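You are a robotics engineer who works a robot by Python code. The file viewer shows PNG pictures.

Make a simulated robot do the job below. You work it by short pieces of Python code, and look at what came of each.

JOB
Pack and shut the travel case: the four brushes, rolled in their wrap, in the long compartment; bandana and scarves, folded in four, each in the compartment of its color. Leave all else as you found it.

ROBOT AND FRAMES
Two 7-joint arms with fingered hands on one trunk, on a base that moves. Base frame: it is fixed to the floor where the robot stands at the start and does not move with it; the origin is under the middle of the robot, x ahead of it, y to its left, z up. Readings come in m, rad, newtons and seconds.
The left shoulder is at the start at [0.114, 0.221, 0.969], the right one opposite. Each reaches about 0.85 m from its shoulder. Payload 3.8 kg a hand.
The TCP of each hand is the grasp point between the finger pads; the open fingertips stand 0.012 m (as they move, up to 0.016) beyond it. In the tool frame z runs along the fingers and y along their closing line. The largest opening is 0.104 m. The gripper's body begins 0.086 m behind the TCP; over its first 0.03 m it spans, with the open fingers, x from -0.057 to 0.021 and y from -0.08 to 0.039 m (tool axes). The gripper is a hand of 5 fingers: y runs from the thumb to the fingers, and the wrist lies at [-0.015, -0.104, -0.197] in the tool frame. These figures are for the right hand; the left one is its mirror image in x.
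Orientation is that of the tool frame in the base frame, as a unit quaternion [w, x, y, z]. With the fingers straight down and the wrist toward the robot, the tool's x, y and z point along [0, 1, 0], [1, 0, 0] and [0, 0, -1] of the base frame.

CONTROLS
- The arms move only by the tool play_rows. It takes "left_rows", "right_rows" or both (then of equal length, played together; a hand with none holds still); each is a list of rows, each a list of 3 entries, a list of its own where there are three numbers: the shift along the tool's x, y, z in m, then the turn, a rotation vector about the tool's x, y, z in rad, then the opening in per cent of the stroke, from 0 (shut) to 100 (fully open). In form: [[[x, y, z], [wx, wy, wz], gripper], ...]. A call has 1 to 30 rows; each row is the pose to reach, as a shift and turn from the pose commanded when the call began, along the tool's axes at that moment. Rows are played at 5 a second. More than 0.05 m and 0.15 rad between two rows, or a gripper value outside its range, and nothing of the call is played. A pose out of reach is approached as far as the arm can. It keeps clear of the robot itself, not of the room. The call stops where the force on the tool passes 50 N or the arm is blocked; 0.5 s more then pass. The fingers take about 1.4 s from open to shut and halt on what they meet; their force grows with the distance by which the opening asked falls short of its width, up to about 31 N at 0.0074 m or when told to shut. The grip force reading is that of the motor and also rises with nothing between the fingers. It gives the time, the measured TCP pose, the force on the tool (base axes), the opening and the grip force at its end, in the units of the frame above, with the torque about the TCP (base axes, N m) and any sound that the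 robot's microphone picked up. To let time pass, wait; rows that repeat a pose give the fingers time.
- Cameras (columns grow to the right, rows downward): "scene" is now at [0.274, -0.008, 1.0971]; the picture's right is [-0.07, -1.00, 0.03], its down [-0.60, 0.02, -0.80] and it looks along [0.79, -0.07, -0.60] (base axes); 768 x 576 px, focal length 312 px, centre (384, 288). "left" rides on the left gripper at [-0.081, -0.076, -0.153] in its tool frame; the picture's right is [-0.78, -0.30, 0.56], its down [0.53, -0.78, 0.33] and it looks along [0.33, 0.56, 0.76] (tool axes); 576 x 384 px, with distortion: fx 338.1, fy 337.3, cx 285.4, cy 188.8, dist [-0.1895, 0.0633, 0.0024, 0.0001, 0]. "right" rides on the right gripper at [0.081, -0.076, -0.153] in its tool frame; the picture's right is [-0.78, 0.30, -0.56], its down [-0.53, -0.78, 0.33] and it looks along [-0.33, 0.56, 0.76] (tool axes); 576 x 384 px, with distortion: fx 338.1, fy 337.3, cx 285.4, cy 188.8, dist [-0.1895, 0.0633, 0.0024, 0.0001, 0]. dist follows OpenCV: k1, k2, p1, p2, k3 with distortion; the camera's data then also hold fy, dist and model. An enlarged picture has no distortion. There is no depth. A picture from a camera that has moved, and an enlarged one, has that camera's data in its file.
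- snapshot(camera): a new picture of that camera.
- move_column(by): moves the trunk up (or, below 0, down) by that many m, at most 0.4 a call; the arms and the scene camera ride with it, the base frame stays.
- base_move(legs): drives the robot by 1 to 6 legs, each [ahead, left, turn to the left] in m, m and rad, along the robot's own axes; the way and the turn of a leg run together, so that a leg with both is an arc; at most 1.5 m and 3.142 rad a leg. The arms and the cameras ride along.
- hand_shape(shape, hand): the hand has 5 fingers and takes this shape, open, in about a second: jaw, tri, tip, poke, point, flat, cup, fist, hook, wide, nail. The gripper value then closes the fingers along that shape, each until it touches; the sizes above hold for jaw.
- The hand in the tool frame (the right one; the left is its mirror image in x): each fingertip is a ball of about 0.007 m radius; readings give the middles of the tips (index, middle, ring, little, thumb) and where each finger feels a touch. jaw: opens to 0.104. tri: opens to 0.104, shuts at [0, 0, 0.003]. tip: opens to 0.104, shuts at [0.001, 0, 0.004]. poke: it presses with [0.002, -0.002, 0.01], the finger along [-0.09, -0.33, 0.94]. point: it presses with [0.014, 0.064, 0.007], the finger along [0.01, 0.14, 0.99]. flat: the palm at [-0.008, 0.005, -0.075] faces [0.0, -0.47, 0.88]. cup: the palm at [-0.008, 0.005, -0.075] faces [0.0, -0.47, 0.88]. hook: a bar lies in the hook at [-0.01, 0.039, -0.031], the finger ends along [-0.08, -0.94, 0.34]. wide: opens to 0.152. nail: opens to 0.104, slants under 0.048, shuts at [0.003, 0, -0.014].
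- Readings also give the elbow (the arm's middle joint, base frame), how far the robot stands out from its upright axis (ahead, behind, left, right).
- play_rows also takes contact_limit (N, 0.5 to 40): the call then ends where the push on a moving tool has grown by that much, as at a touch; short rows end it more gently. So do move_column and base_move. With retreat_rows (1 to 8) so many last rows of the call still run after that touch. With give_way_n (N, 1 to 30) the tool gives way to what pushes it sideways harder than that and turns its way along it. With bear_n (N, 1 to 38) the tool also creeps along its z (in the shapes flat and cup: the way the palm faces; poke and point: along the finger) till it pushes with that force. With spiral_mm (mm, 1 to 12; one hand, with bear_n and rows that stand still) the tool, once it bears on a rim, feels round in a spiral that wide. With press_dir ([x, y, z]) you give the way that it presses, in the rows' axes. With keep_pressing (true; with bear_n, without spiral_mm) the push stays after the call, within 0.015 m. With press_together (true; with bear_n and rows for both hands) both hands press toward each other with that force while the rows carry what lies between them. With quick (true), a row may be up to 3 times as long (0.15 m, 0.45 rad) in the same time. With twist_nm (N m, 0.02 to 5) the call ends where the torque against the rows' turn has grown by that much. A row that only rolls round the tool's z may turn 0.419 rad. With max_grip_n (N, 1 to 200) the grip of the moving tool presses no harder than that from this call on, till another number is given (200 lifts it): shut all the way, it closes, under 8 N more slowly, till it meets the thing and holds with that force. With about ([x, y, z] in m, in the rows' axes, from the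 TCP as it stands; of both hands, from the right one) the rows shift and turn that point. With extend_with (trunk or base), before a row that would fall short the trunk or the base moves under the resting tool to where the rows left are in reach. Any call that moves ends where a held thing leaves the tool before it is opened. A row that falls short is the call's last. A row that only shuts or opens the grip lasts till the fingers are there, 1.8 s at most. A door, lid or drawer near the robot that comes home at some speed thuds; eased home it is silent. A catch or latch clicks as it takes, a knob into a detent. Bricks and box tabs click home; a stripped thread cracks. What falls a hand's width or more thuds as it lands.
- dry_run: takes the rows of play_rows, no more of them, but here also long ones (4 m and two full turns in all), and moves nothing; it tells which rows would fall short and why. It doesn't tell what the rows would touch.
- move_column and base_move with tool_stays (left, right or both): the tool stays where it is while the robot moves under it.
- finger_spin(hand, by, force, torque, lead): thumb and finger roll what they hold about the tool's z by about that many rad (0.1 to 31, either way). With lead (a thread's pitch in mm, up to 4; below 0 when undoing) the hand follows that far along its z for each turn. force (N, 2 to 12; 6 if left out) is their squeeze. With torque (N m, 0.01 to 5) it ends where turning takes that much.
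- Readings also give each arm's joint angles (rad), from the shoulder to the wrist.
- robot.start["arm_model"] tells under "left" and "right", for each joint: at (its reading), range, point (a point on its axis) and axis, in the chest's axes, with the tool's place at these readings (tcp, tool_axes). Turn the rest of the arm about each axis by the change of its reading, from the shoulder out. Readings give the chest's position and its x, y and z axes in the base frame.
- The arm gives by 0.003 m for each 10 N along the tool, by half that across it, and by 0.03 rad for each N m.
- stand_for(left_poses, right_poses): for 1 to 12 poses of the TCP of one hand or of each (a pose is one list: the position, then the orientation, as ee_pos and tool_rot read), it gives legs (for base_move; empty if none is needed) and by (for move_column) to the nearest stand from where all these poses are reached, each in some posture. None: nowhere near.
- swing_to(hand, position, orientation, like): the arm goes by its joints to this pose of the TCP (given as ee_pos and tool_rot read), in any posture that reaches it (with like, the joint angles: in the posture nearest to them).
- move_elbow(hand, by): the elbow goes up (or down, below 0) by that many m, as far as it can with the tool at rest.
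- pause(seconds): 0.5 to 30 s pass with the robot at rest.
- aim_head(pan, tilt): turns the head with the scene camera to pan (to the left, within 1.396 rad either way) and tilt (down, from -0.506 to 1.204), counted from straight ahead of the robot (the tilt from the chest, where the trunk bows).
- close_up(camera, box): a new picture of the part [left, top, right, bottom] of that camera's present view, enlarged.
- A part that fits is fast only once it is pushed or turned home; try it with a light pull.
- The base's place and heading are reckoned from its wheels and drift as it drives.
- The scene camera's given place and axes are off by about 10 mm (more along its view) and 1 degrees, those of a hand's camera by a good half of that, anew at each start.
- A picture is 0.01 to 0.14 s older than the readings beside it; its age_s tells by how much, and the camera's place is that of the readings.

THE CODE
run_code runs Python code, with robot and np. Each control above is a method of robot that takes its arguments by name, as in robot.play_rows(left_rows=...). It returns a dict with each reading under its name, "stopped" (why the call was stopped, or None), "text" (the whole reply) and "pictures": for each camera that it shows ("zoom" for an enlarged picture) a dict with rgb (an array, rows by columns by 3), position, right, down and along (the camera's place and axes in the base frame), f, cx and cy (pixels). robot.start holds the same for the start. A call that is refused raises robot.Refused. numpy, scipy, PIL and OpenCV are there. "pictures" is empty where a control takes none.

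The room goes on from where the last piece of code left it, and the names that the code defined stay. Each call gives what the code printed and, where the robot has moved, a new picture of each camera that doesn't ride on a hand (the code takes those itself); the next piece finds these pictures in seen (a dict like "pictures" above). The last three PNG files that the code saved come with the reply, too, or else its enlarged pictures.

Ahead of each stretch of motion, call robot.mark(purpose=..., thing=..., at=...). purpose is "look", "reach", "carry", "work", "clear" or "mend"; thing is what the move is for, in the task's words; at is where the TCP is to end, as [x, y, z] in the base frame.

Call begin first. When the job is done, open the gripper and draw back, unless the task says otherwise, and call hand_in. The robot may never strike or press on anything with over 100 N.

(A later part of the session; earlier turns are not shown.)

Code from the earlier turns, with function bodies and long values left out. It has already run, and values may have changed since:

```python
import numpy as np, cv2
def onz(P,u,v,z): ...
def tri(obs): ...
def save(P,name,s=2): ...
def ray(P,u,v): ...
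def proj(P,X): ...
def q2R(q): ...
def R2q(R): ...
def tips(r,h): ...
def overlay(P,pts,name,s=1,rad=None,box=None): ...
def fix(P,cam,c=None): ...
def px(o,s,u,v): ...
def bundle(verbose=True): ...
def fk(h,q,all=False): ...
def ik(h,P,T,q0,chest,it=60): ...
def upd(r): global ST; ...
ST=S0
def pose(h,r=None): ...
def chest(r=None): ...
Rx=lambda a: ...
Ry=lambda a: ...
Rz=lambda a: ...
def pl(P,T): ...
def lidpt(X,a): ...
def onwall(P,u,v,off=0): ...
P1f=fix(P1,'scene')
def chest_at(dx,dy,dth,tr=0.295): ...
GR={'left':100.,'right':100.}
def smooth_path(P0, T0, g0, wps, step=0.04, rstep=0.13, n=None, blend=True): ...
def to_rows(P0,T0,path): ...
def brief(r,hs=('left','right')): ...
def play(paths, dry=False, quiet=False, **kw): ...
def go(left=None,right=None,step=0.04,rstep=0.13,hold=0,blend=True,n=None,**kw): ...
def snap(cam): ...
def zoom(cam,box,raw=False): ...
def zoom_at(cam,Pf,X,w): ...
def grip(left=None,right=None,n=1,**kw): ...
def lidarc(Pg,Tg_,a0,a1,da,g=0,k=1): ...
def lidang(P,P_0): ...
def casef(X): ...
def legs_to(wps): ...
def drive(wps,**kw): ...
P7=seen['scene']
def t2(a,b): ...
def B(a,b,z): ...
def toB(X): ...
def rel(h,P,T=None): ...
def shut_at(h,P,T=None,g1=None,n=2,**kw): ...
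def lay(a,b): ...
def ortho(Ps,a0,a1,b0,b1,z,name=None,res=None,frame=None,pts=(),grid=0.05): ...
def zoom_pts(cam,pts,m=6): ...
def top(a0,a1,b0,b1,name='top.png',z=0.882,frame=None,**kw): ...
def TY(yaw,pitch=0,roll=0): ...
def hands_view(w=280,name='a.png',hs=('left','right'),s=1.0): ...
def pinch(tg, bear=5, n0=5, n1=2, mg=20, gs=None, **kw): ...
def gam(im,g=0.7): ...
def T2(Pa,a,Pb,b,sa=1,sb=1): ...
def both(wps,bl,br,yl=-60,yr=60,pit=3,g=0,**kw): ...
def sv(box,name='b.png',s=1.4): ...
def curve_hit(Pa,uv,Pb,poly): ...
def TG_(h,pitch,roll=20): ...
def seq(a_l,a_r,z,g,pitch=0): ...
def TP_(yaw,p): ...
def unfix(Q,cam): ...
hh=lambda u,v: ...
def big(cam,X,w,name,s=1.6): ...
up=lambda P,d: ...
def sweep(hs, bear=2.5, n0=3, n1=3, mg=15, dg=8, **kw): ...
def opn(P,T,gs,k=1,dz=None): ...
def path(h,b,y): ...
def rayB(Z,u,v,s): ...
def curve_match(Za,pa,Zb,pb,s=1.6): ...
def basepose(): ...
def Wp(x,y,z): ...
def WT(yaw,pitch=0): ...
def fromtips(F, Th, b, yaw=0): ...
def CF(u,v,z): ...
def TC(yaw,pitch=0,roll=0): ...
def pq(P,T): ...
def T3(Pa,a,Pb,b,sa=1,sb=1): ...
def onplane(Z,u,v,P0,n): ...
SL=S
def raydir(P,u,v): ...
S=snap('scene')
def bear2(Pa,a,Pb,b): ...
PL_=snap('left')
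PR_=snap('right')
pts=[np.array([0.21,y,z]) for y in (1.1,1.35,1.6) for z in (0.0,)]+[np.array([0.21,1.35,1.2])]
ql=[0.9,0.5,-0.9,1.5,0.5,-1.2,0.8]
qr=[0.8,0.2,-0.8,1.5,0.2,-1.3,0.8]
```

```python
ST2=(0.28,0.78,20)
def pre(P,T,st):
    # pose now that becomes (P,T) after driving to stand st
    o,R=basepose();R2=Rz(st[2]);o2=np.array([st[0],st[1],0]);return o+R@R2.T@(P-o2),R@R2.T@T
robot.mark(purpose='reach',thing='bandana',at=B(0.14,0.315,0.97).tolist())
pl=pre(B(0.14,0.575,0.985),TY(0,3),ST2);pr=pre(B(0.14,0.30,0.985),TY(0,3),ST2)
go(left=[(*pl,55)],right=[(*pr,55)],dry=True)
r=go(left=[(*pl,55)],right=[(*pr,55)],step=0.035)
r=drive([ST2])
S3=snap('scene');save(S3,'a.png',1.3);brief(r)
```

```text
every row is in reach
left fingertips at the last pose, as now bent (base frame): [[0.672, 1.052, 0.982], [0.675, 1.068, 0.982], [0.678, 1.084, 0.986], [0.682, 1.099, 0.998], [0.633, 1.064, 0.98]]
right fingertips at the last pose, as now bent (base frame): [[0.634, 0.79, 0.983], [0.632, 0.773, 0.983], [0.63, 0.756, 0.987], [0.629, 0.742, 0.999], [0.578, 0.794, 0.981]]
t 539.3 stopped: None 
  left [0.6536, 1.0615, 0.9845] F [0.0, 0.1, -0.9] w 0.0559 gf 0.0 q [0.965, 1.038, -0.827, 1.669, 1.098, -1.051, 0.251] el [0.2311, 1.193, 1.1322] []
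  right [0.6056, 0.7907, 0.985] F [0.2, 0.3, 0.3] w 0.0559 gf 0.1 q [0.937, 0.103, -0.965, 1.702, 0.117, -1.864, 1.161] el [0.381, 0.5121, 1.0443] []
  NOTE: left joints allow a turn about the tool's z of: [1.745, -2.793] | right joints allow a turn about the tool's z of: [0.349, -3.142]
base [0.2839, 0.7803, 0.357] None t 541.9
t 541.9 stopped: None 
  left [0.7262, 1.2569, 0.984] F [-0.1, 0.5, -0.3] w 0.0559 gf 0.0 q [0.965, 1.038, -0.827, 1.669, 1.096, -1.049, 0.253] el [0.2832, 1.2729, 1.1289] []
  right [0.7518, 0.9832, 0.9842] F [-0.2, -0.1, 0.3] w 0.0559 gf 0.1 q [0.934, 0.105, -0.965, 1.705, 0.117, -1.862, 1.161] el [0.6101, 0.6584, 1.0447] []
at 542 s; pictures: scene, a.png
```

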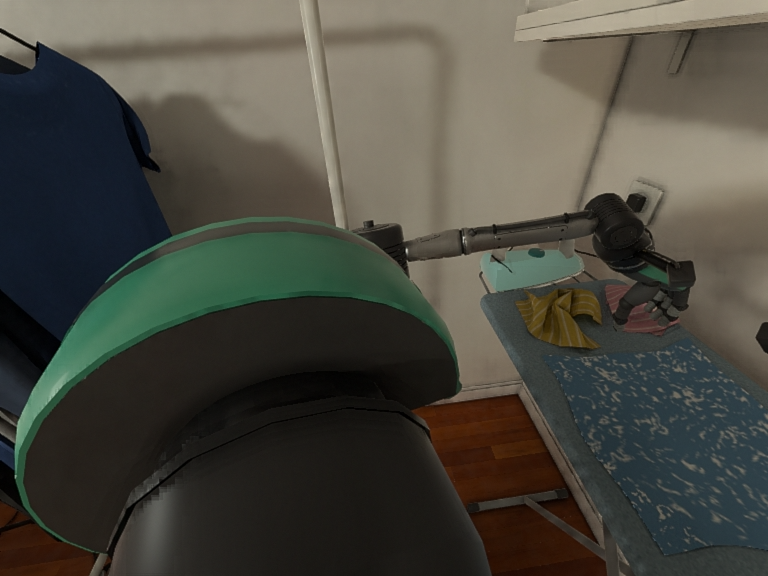

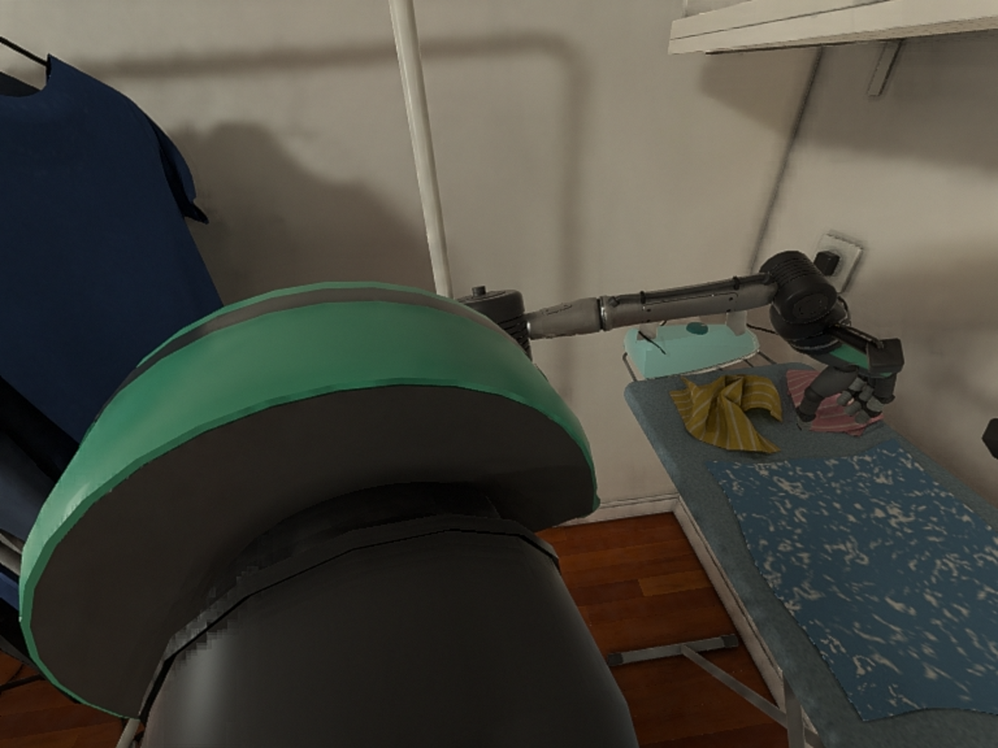

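```python
print('post',bear2(S3,(327,128),S,(328,128)),bear2(S3,(327,128),SL,(240,128)))
r=upd(robot.aim_head(pan=0.12,tilt=0.72))
S=snap('scene');save(S,'c.png',1.3)
Z=top(-0.08,0.37,0.22,0.85)
H=hands_view(w=560,name='a.png')
```

```text
post (array([0.216, 1.419, 1.288]), array([0.216, 1.419, 1.279])) (array([0.191, 1.571, 1.265]), array([0.191, 1.571, 1.218]))
at 544 s; pictures: scene, c.png, top.png, a.png
```

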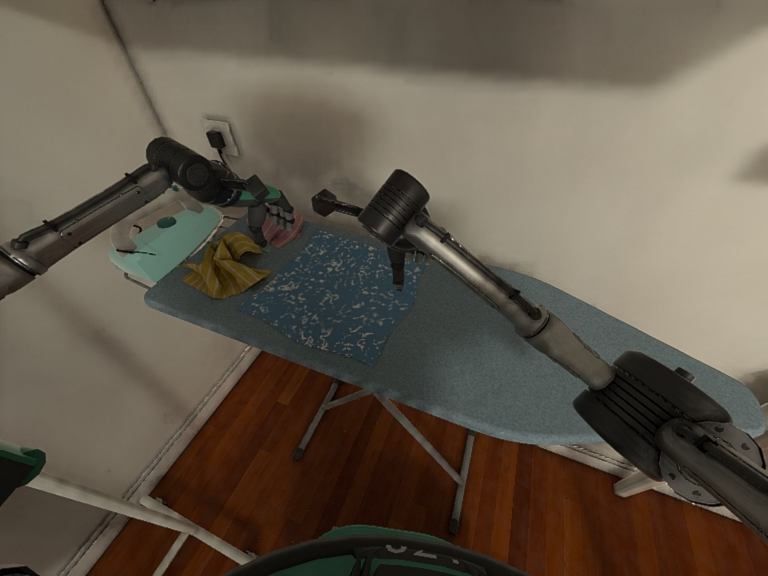

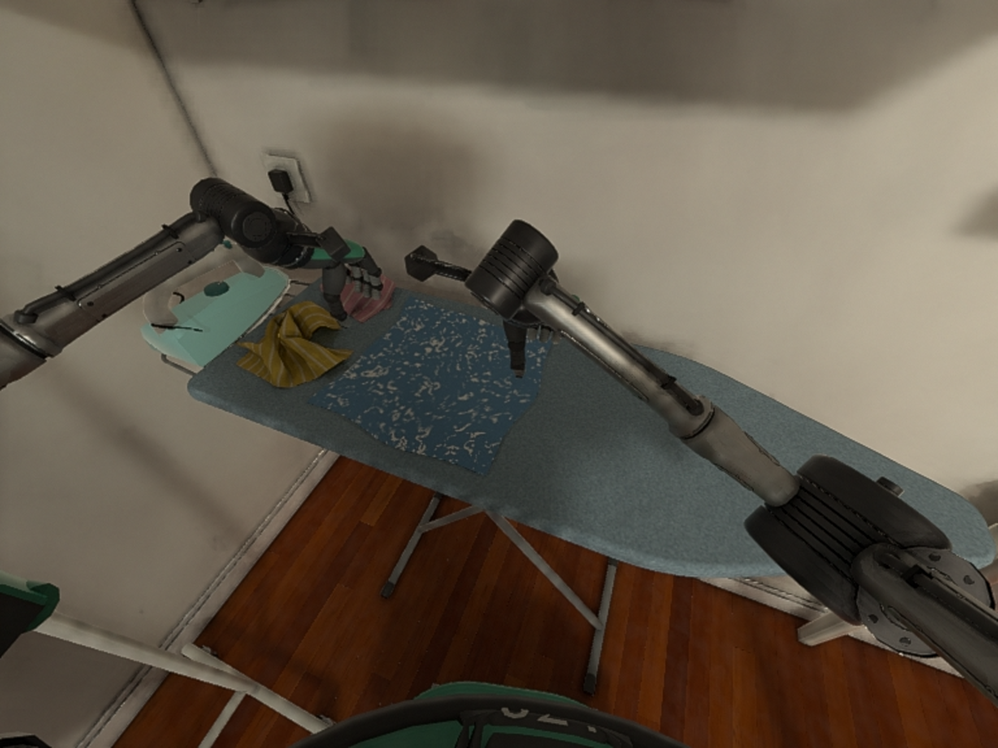

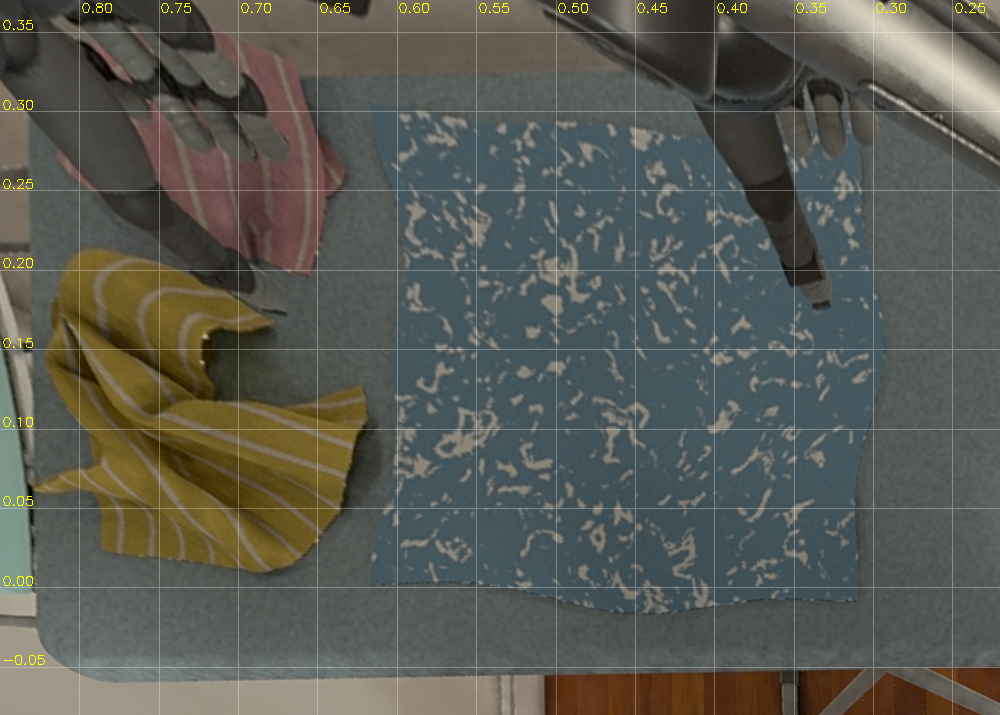

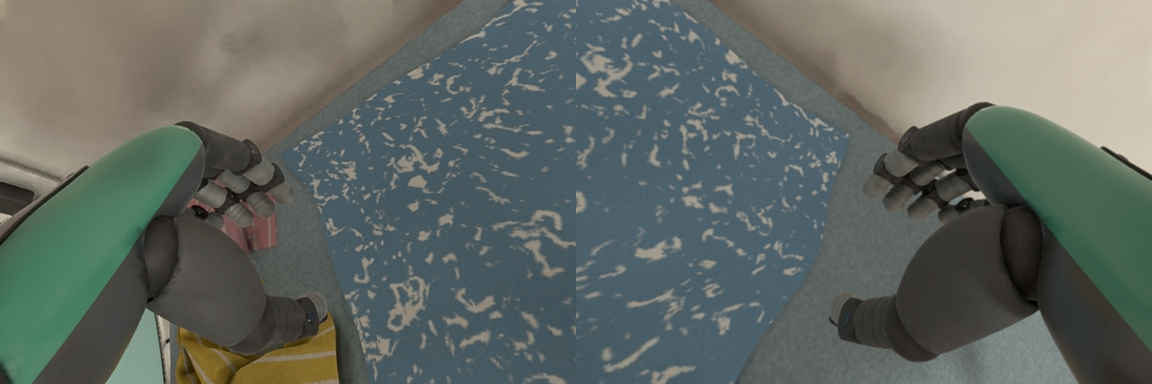

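```python
print('foot',onz(S,150,500,0.03),onz(S,250,557,0.03))
print('far right',toB(onz(H['right'],850-576,137,0.882)),'far left',toB(onz(H['left'],283,153,0.882)))
TL=TY(0,0);TR=TY(0,0)
PL=B(0.1535,0.582,0.897);PR=B(0.142,0.315,0.897)
robot.mark(purpose='reach',thing='bandana',at=PR.tolist())
r=go(left=[(up(PL,0.03),TL,55),(PL,TL,55)],right=[(up(PR,0.03),TR,55),(PR,TR,55)],step=0.025)
print([toB(t).round(4) for t in tips(ST,'left')],[toB(t).round(4) for t in tips(ST,'right')])
H=hands_view(w=300,name='a.png')
Z=top(-0.08,0.37,0.22,0.85)
```

```text
foot [0.1856 1.6849 0.03  ] [0.2373 1.2532 0.03  ]
far right [0.2937 0.3102 0.882 ] far left [0.3056 0.6118 0.882 ]
t 545.2 stopped: None 
  left [0.746, 1.259, 0.8963] F [0.0, -0.1, -0.2] w 0.0563 gf 0.2 q [0.908, 0.895, -0.888, 1.459, 1.033, -0.948, 0.168] el [0.3109, 1.2545, 1.0984] []
  right [0.7576, 0.9912, 0.8975] F [0.5, 1.0, -0.1] w 0.0559 gf 0.1 q [0.829, 0.096, -0.998, 1.55, 0.079, -1.674, 1.204] el [0.588, 0.6523, 1.0199] []
  NOTE: left joints allow a turn about the tool's z of: [1.222, -2.269] | right joints allow a turn about the tool's z of: [0.698, -2.618]
[array([0.1904, 0.5756, 0.8922]), array([0.1902, 0.5924, 0.8924]), array([0.1897, 0.6098, 0.8966]), array([0.1928, 0.6252, 0.9081]), array([0.1186, 0.5813, 0.8928])] [array([0.1774, 0.3198, 0.8935]), array([0.1774, 0.3034, 0.8931]), array([0.1788, 0.2861, 0.8969]), array([0.1806, 0.272 , 0.9099]), array([0.1066, 0.3141, 0.894 ])]
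at 545 s; pictures: scene, a.png, top.png
```

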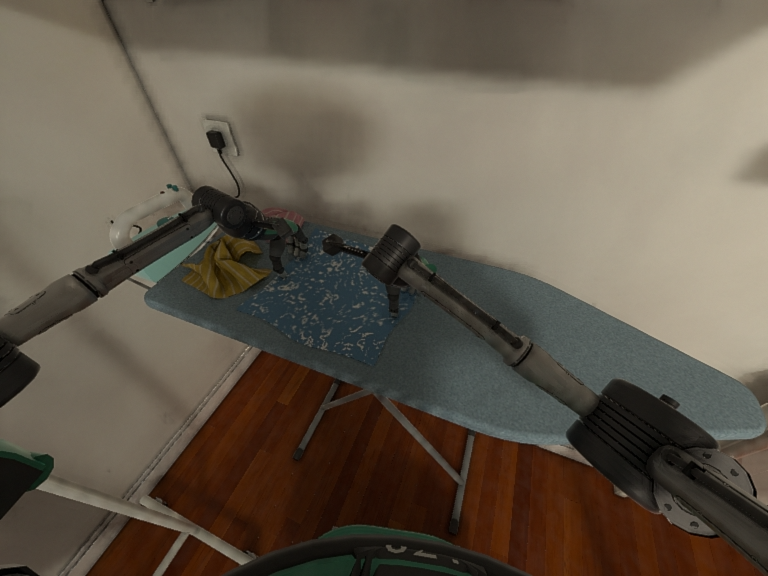

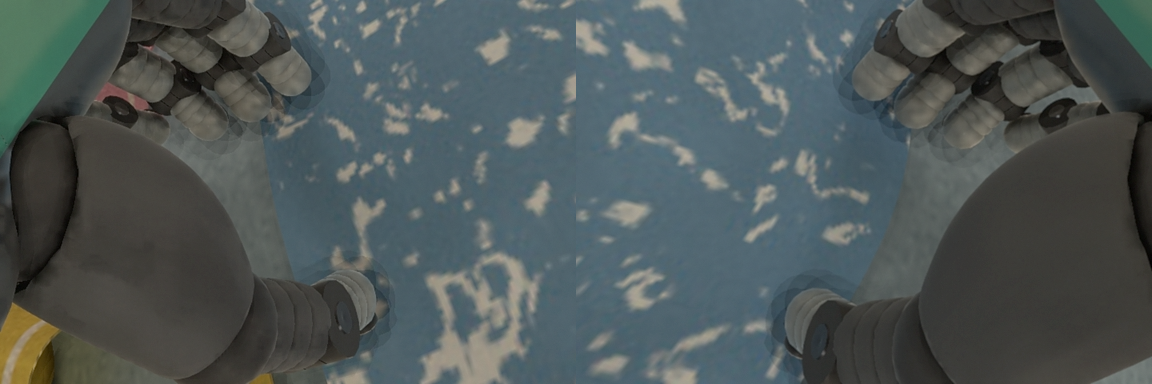

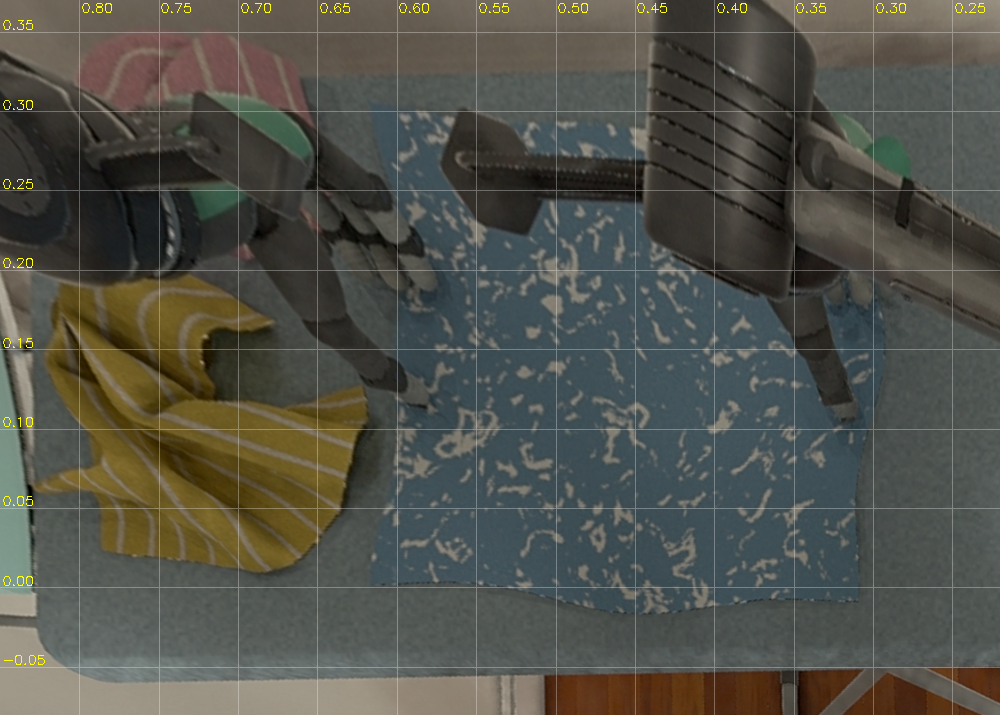

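```python
r=sweep({'left':0,'right':0},bear=2.8,n0=4,dg=9)
print(toB(pose('left')[0]),toB(pose('right')[0]))
H=hands_view(w=260,name='a.png')
Z=top(-0.08,0.37,0.22,0.85)
```

```text
t 547.5 stopped: stopped in row 5 (left hand): the held thing left the tool; the commanded pose is now the measured one 
  left [0.7456, 1.2576, 0.8919] F [-0.9, 0.2, 1.2] w 0.0496 gf 0.0 q [0.901, 0.892, -0.888, 1.452, 1.03, -0.935, 0.164] el [0.3083, 1.2539, 1.1] []
  right [0.7583, 0.9929, 0.8916] F [-0.3, -0.8, 2.3] w 0.048 gf 0.1 q [0.822, 0.096, -1.002, 1.541, 0.072, -1.66, 1.208] el [0.5882, 0.6547, 1.0176] []
  NOTE: left joints allow a turn about the tool's z of: [1.222, -2.269] | right joints allow a turn about the tool's z of: [0.873, -2.618] | stopped in row 5 (left hand): the held thing left the tool; the commanded pose is now the measured one
[0.1537 0.5803 0.8919] [0.1432 0.3155 0.8916]
at 548 s; pictures: scene, a.png, top.png
```

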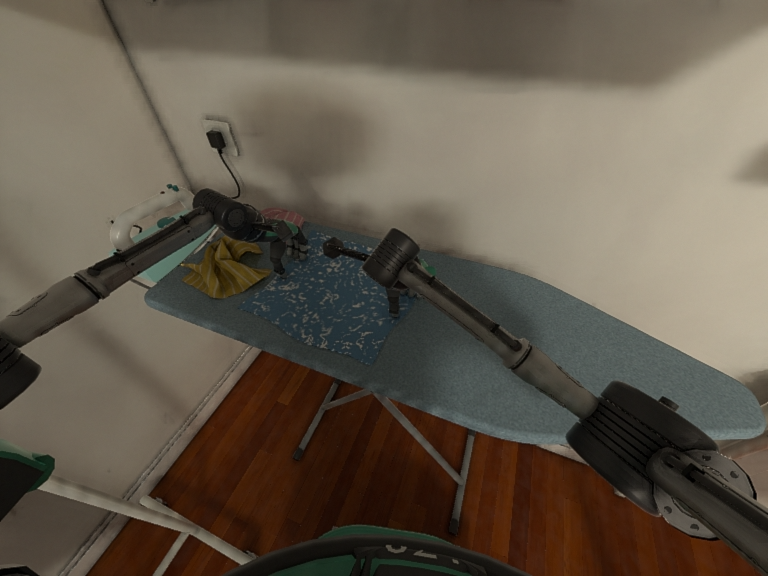

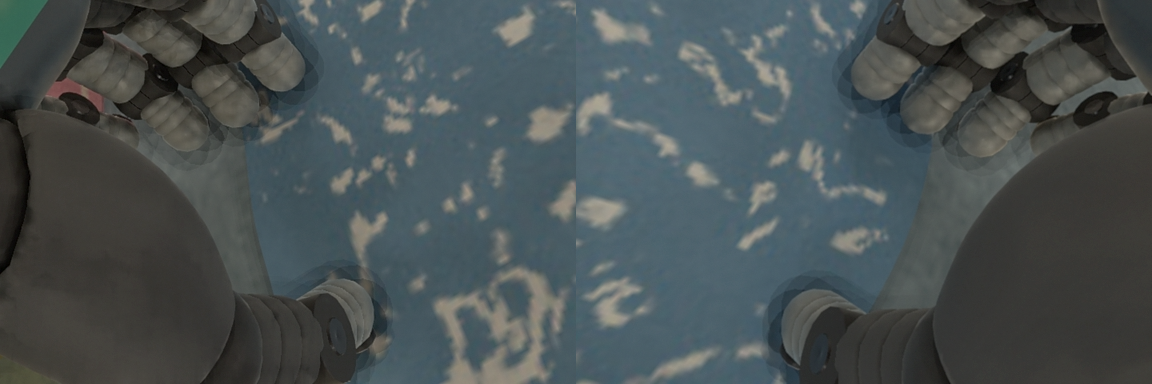

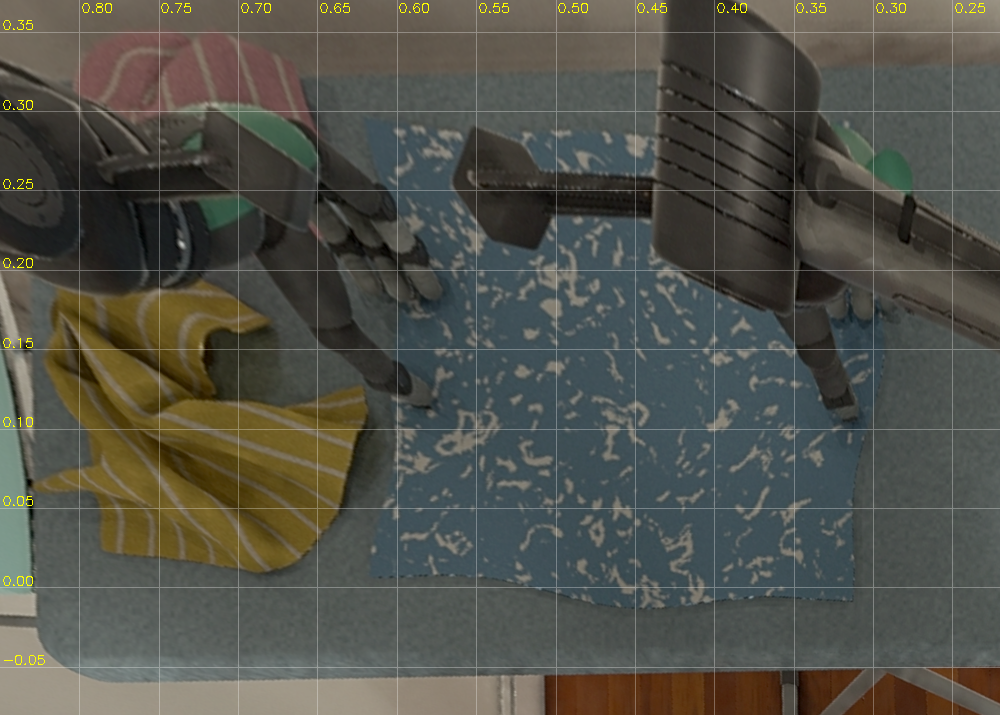

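```python
rows=[[[0,0,0],[0,0,0],0.]]*4
r=upd(robot.play_rows(left_rows=rows,right_rows=rows,bear_n=2.8,max_grip_n=15));GR['left']=GR['right']=0.;brief(r)
H=hands_view(w=260,name='a.png')
Z=top(-0.08,0.37,0.22,0.85)
```

```text
t 553.5 stopped: None 
  left [0.7459, 1.2577, 0.892] F [-0.6, 0.5, 3.0] w 0.0495 gf 0.1 q [0.904, 0.89, -0.888, 1.449, 1.03, -0.941, 0.162] el [0.3095, 1.2502, 1.0983] []
  right [0.758, 0.9927, 0.892] F [0.1, -1.0, 4.1] w 0.0 gf 15.4 q [0.82, 0.096, -1.0, 1.543, 0.072, -1.66, 1.208] el [0.5882, 0.6547, 1.0176] []
  NOTE: left joints allow a turn about the tool's z of: [1.222, -2.269] | right joints allow a turn about the tool's z of: [0.873, -2.618]
at 553 s; pictures: scene, a.png, top.png
```

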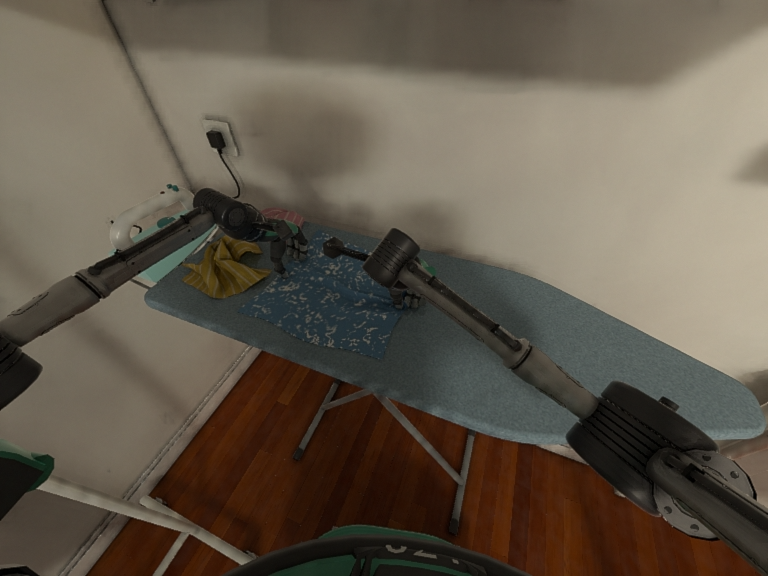

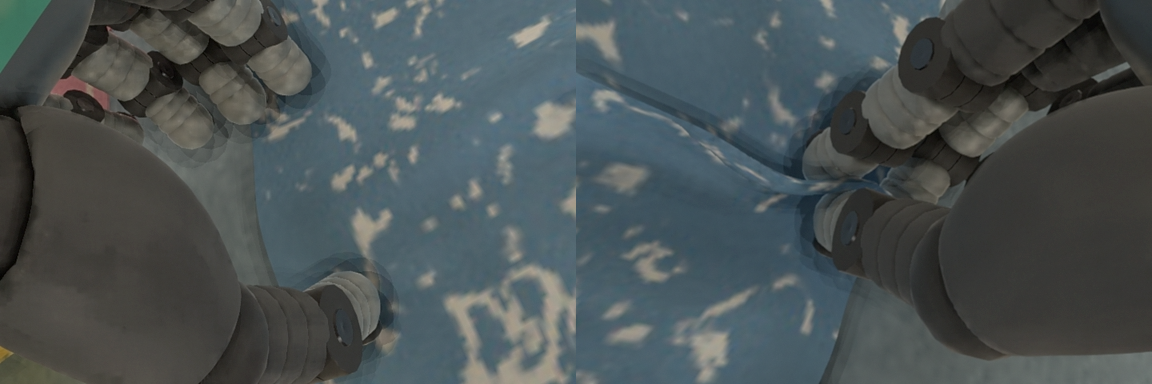

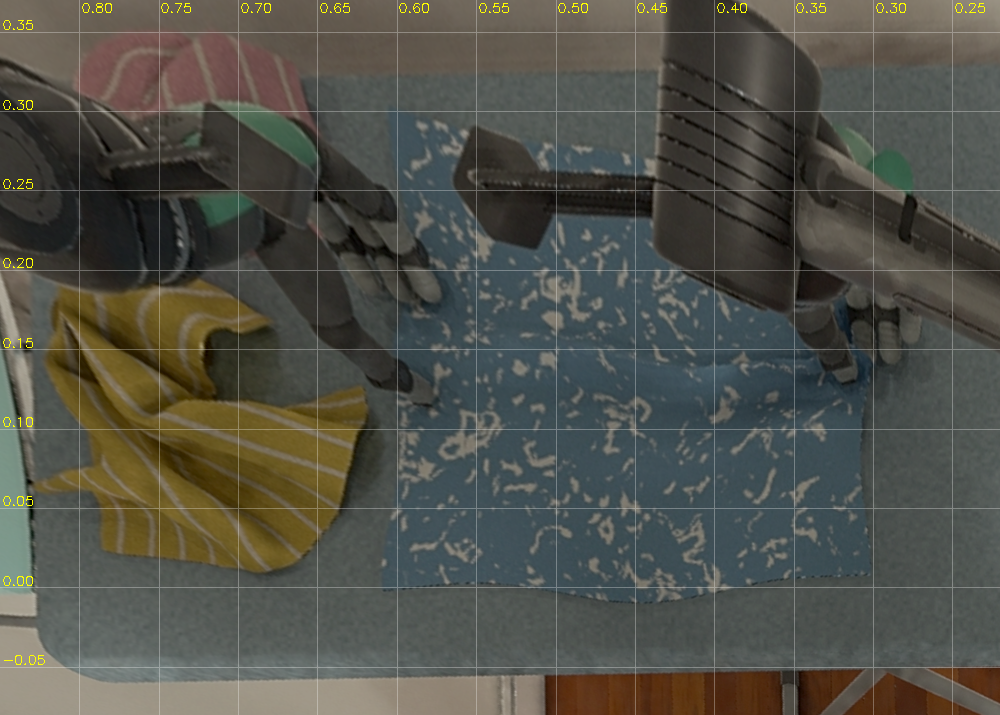

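```python
print(r['text'])
```

```text
time: 553.5
left_ee_pos: [0.7459, 1.2577, 0.892]
left_tool_rot: [0.0, 0.676, 0.737, 0.001]
left_wrist_force: [-0.6, 0.5, 3.0]
left_mean force: [0.11, -0.25, 3.13]
left_moment: [0.02, -0.05, 0.02]
left_gripper_width: 0.0495
left_grip_force: 0.1
left_shape: jaw
left_fingertips: [[-0.0066, 0.0319, 0.0039], [0.0098, 0.0319, 0.0036], [0.0266, 0.0322, -0.0012], [0.0431, 0.034, -0.0116], [-0.0006, -0.0321, 0.003]]
left_joint angles: [0.904, 0.89, -0.888, 1.449, 1.03, -0.941, 0.162]
left_elbow: [0.3095, 1.2502, 1.0983]
right_ee_pos: [0.758, 0.9927, 0.892]
right_tool_rot: [-0.003, 0.675, 0.738, 0.0]
right_wrist_force: [0.1, -1.0, 4.1]
right_mean force: [0.71, -0.24, 3.0]
right_moment: [0.03, 0.01, 0.04]
right_gripper_width: 0.0
right_grip_force: 15.4
right_shape: jaw
right_fingertips: [[0.0092, 0.0036, 0.0045], [-0.0107, 0.0015, 0.0042], [-0.0281, 0.0004, 0.0004], [-0.0423, 0.0011, -0.0119], [0.0008, -0.0083, 0.0028]]
right_joint angles: [0.82, 0.096, -1.0, 1.543, 0.072, -1.66, 1.208]
right_elbow: [0.5882, 0.6547, 1.0176]
left joints allow a turn about the tool's z of: [1.222, -2.269]
right joints allow a turn about the tool's z of: [0.873, -2.618]
trunk travel left (down, up): [-0.295, 0.162]
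robot x, y, heading: [0.2837, 0.7802, 0.357]
stands out: [0.67, 0.368, 0.509, 0.363]
chest position: [0.273, 0.7728, 1.2222]
chest axes: [[0.9339, 0.3505, -0.0699], [-0.3514, 0.9362, 0.0001], [0.0655, 0.0244, 0.9976]]
head pan, tilt: [0.122, 0.723]
at 553 s; pictures: none, as the robot has not moved
```

```python
r=grip(left=0,n=2,max_grip_n=15)
H=hands_view(w=260,name='a.png')
```

```text
t 553.9 stopped: None 
  left [0.7461, 1.2574, 0.8919] F [0.2, 0.3, 2.1] w 0.0496 gf 0.0 q [0.902, 0.89, -0.888, 1.45, 1.03, -0.935, 0.164] el [0.3079, 1.2512, 1.0981] []
  NOTE: left joints allow a turn about the tool's z of: [1.222, -2.269]
at 554 s; pictures: scene, a.png
```

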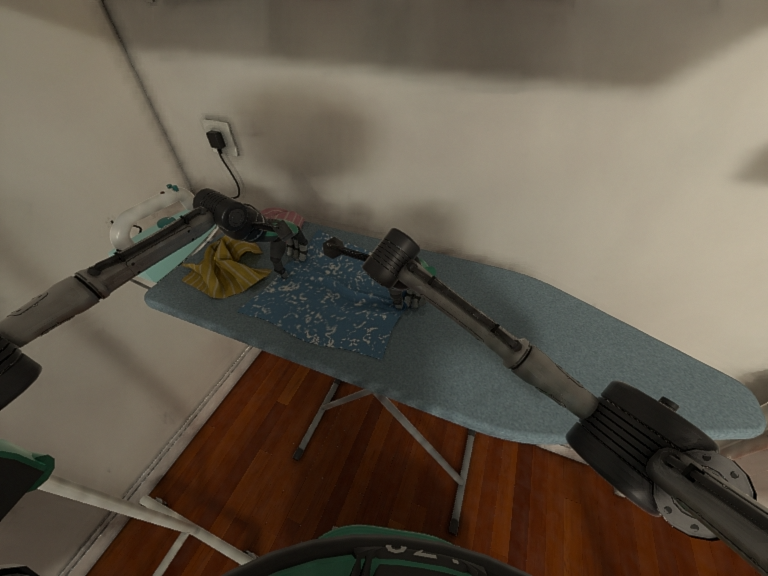

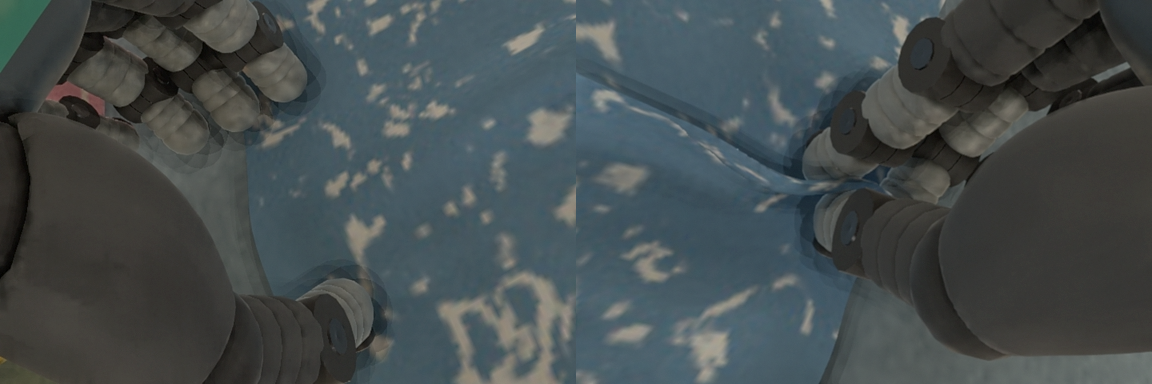

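```python
robot.mark(purpose='mend',thing='bandana',at=B(0.1525,0.579,0.892).tolist())
PL=B(0.1525,0.579,0.8965)
r=play({'left':[(up(PL,0.002),TL,50),(up(PL,0.002),TL,56),(PL,TL,56)]})
r=pinch({'left':None},bear=2.2,n0=3,n1=3,mg=15)
H=hands_view(w=260,name='a.png')
Z=top(-0.08,0.37,0.22,0.85)
```

```text
t 555.1 stopped: None 
  left [0.7428, 1.2574, 0.8957] F [0.1, 0.2, 0.1] w 0.0576 gf 0.0 q [0.902, 0.899, -0.885, 1.466, 1.031, -0.946, 0.171] el [0.3086, 1.2522, 1.0995] []
  NOTE: left joints allow a turn about the tool's z of: [1.222, -2.269]
t 558.8 stopped: None 
  left [0.744, 1.256, 0.8928] F [-0.2, 0.3, 2.1] w 0.0 gf 14.4 q [0.897, 0.895, -0.887, 1.464, 1.026, -0.939, 0.171] el [0.309, 1.2537, 1.1006] []
  NOTE: left joints allow a turn about the tool's z of: [1.222, -2.269]
at 559 s; pictures: scene, a.png, top.png
```

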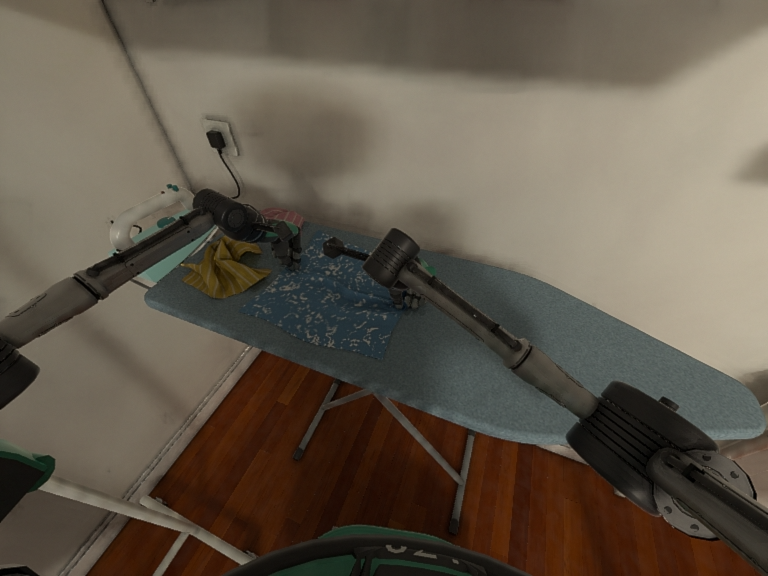

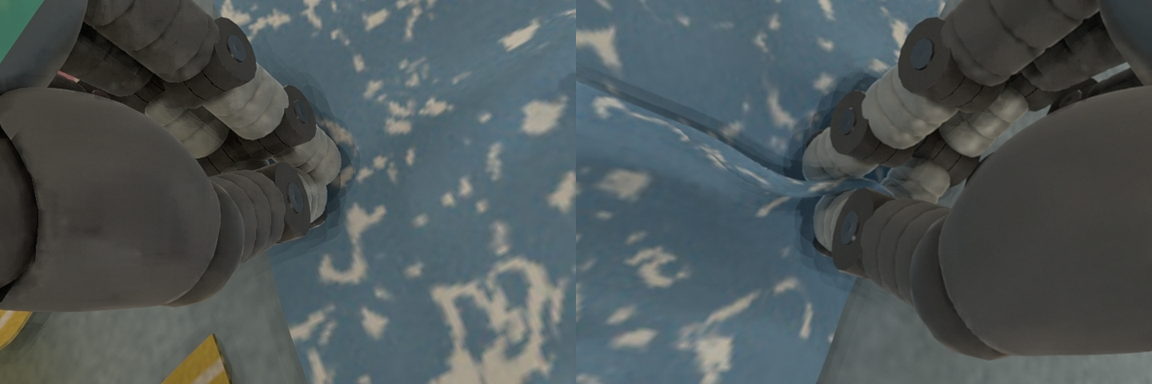

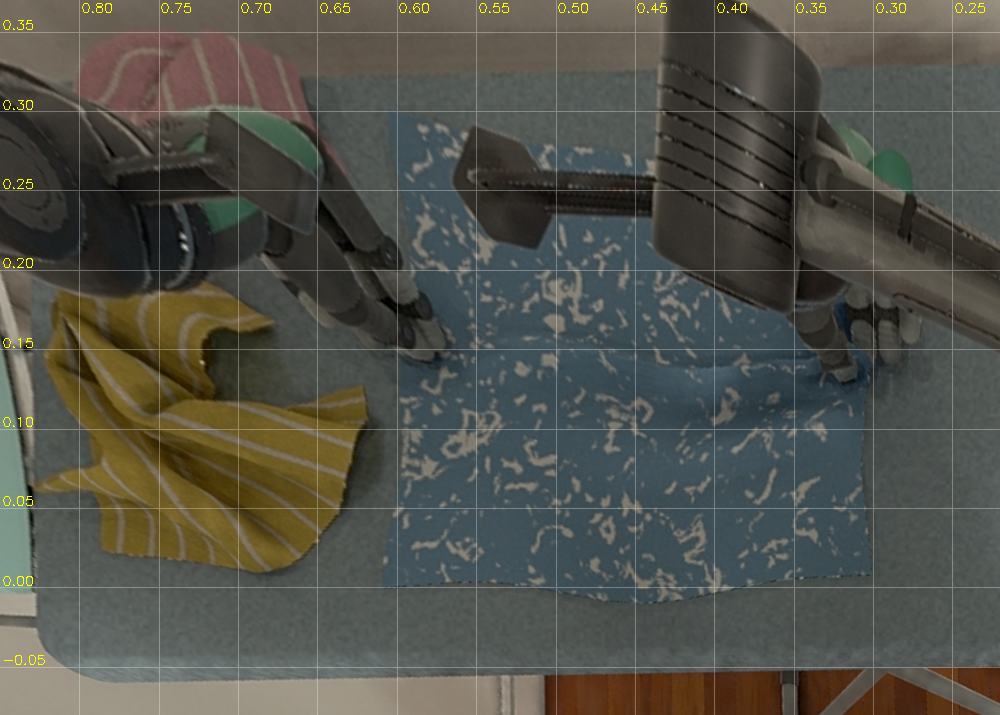

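```python
PRr=B(0.143,0.328,0.965)
r=play({'left':[(up(PL,0.006),TL,3),(up(PL,0.012),TL,15),(up(PL,0.014),TL,28),(up(PL,0.014),TL,42),(up(PL,0.012),TL,52),(up(PL,0.010),TL,54),(up(PL,0.010),TL,54)],
        'right':[(B(0.143,0.3155+0.0125*t*t,0.892+0.073*t),TR,0) for t in (0.08,0.22,0.4,0.6,0.78,0.92,1.0)]})
H=hands_view(w=300,name='a.png')
Z=top(-0.08,0.37,0.22,0.85)
```

```text
t 560.8 stopped: None 
  left [0.7447, 1.2562, 0.906] F [-0.4, -0.7, -0.3] w 0.0536 gf 0.0 q [0.916, 0.897, -0.876, 1.47, 1.04, -0.977, 0.168] el [0.3077, 1.2532, 1.1059] []
  right [0.7572, 1.0038, 0.9663] F [-0.6, 1.0, 0.4] w 0.0 gf 15.5 q [0.927, 0.026, -0.939, 1.566, 0.105, -1.81, 1.145] el [0.6013, 0.6784, 1.0425] []
  NOTE: left joints allow a turn about the tool's z of: [1.222, -2.269] | right joints allow a turn about the tool's z of: [0.349, -2.618]
at 561 s; pictures: scene, a.png, top.png
```

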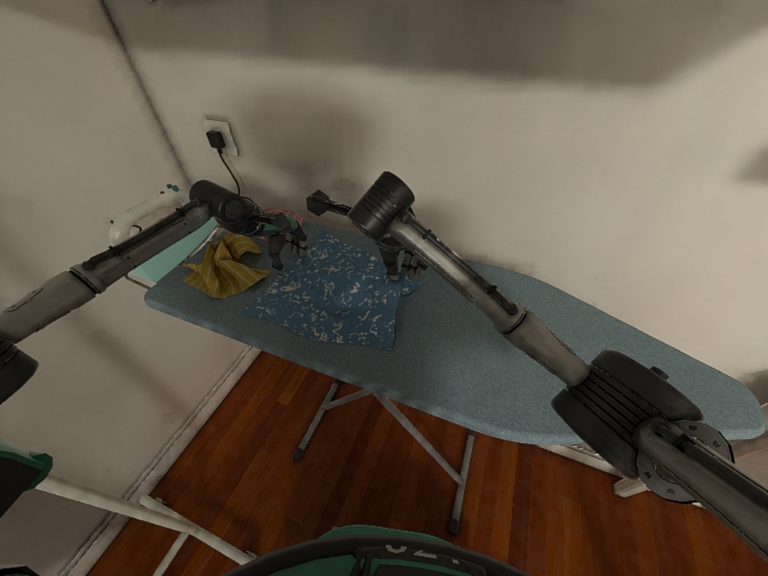

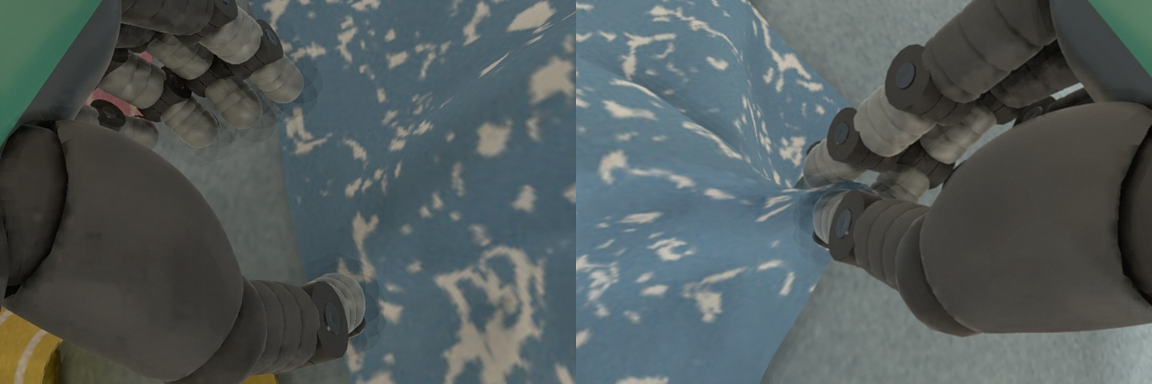

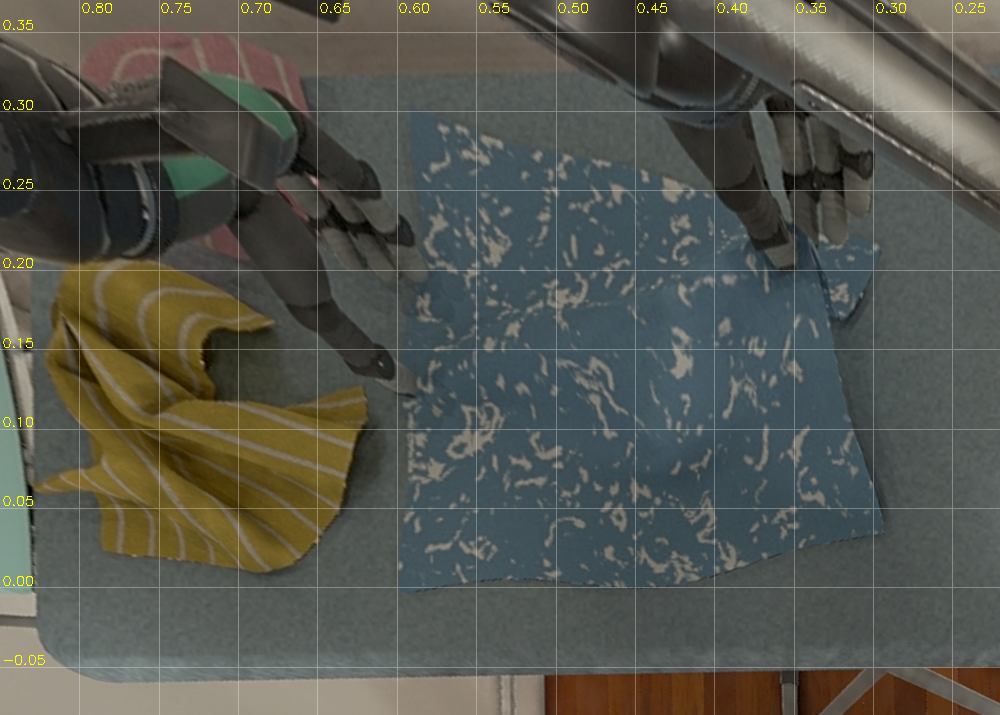

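```python
PL=B(0.149,0.568,0.8945)
r=go(left=[(up(PL,0.008),TL,54),(PL,TL,54)],step=0.008)
r=pinch({'left':None},bear=3,n0=4,n1=3,mg=15)
H=hands_view(w=260,name='a.png')
Z=top(-0.08,0.37,0.22,0.85)
```

```text
t 562.1 stopped: None 
  left [0.7416, 1.2451, 0.8927] F [0.2, -0.4, 0.0] w 0.0548 gf 0.1 q [0.885, 0.899, -0.885, 1.506, 1.0, -0.951, 0.213] el [0.3058, 1.2512, 1.0993] []
  NOTE: left joints allow a turn about the tool's z of: [1.396, -2.269]
t 564.1 stopped: None 
  left [0.7413, 1.2442, 0.8926] F [0.7, 0.0, 2.4] w 0.0306 gf 0.1 q [0.883, 0.895, -0.883, 1.501, 0.997, -0.946, 0.211] el [0.3092, 1.2494, 1.0972] []
  NOTE: left joints allow a turn about the tool's z of: [1.222, -2.269]
at 566 s; pictures: scene, a.png, top.png
```

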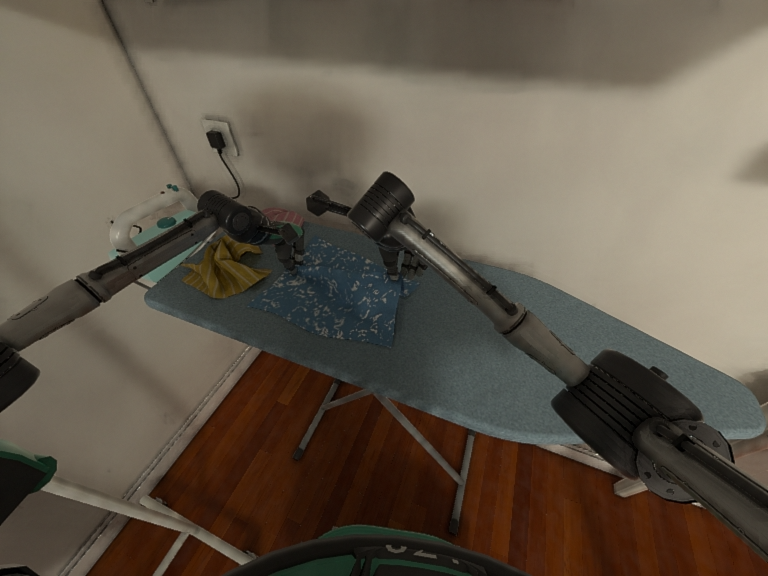

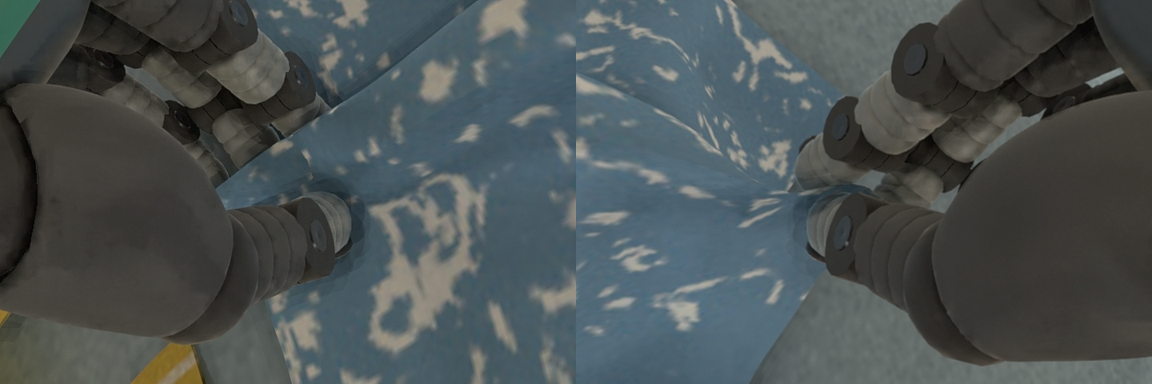

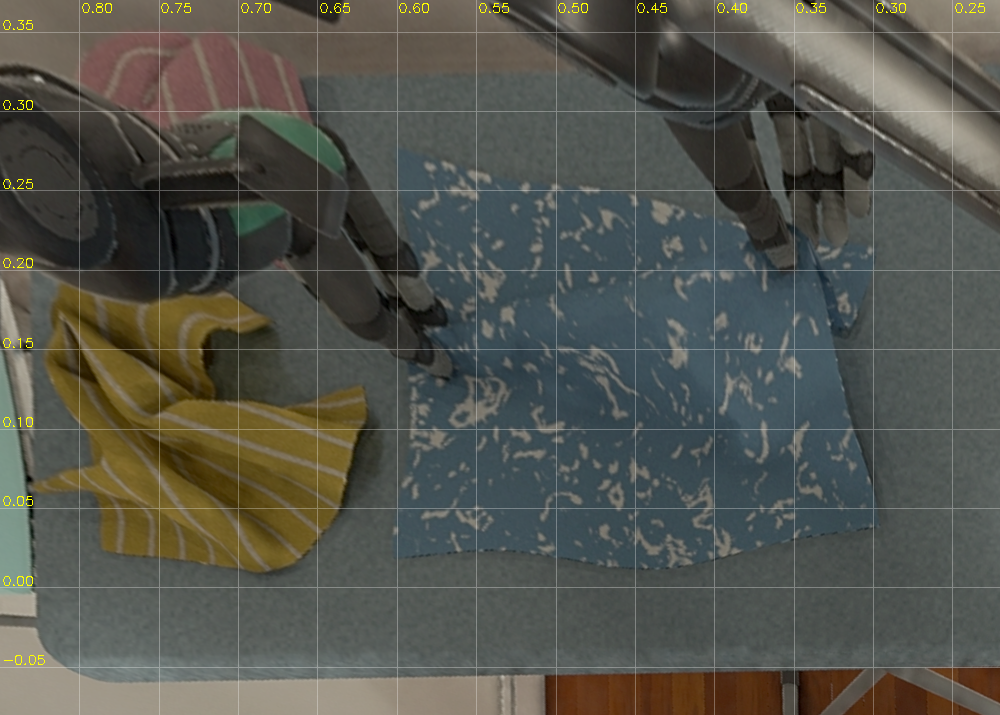

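```python
r=grip(left=0,n=1,max_grip_n=15)
robot.mark(purpose='work',thing='bandana',at=B(0.24,0.23,1.075).tolist())
L=[(B(0.149,0.572,0.96),TY(0,4),0),(B(0.17,0.55,1.055),TY(0,15),0),(B(0.24,0.487,1.078),TY(0,25),0)]
R=[(B(0.145,0.317,0.99),TY(0,6),0),(B(0.17,0.294,1.055),TY(0,15),0),(B(0.24,0.23,1.078),TY(0,25),0)]
N=14
pl=smooth_path(*pose('left'),0,L,0.03,0.1,N,True);pr=smooth_path(*pose('right'),0,R,0.03,0.1,N,True)
# keep the spacing just under the cloth's length between the pinches
pr2=[]
for (a,_,_),(b,Tb,g) in zip(pl,pr):
    d=b-a;dz=d[2];hx=np.array([d[0],d[1],0]);want=np.sqrt(0.256**2-dz*dz);pr2.append((a+hx/np.linalg.norm(hx)*want+[0,0,dz],Tb,g))
print([round(float(np.linalg.norm(p[0]-q[0])),3) for p,q in zip(pr2,pr)])
play({'left':pl,'right':pr2},dry=True)
r=play({'left':pl,'right':pr2})
S=snap('scene');u,v=proj(S,B(0.24,0.36,1.0));ZS=sv([u-130,v-100,u+130,v+95],'b.png',1.4)
H=hands_view(w=500,name='a.png')
```

```text
t 566.5 stopped: None 
  left [0.741, 1.2441, 0.8926] F [-0.3, -1.1, 3.5] w 0.0 gf 14.8 q [0.885, 0.895, -0.885, 1.503, 0.998, -0.949, 0.211] el [0.3092, 1.2494, 1.0972] []
  NOTE: left joints allow a turn about the tool's z of: [1.222, -2.269]
[0.002, 0.002, 0.006, 0.008, 0.009, 0.009, 0.01, 0.012, 0.013, 0.012, 0.009, 0.006, 0.003, 0.001]
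every row is in reach
left fingertips at the last pose, as now bent (base frame): [[0.845, 1.168, 1.072], [0.845, 1.184, 1.073], [0.839, 1.2, 1.075], [0.835, 1.215, 1.087], [0.832, 1.174, 1.067]]
right fingertips at the last pose, as now bent (base frame): [[0.865, 0.928, 1.074], [0.866, 0.907, 1.074], [0.864, 0.89, 1.076], [0.861, 0.875, 1.088], [0.855, 0.918, 1.07]]
t 569.7 stopped: None 
  left [0.8423, 1.1712, 1.0746] F [0.7, -0.8, -0.5] w 0.0 gf 14.6 q [1.052, 0.756, -0.805, 1.653, 0.723, -0.915, 0.466] el [0.3584, 1.2403, 1.114] []
  right [0.8613, 0.9191, 1.0766] F [-0.3, 1.8, -0.4] w 0.0 gf 14.9 q [1.018, 0.349, -0.911, 1.829, -0.021, -1.672, 1.073] el [0.6424, 0.5937, 1.0727] []
  NOTE: left joints allow a turn about the tool's z of: [1.92, -2.618] | right joints allow a turn about the tool's z of: [1.047, -4.014]
at 571 s; pictures: scene, b.png, a.png
```

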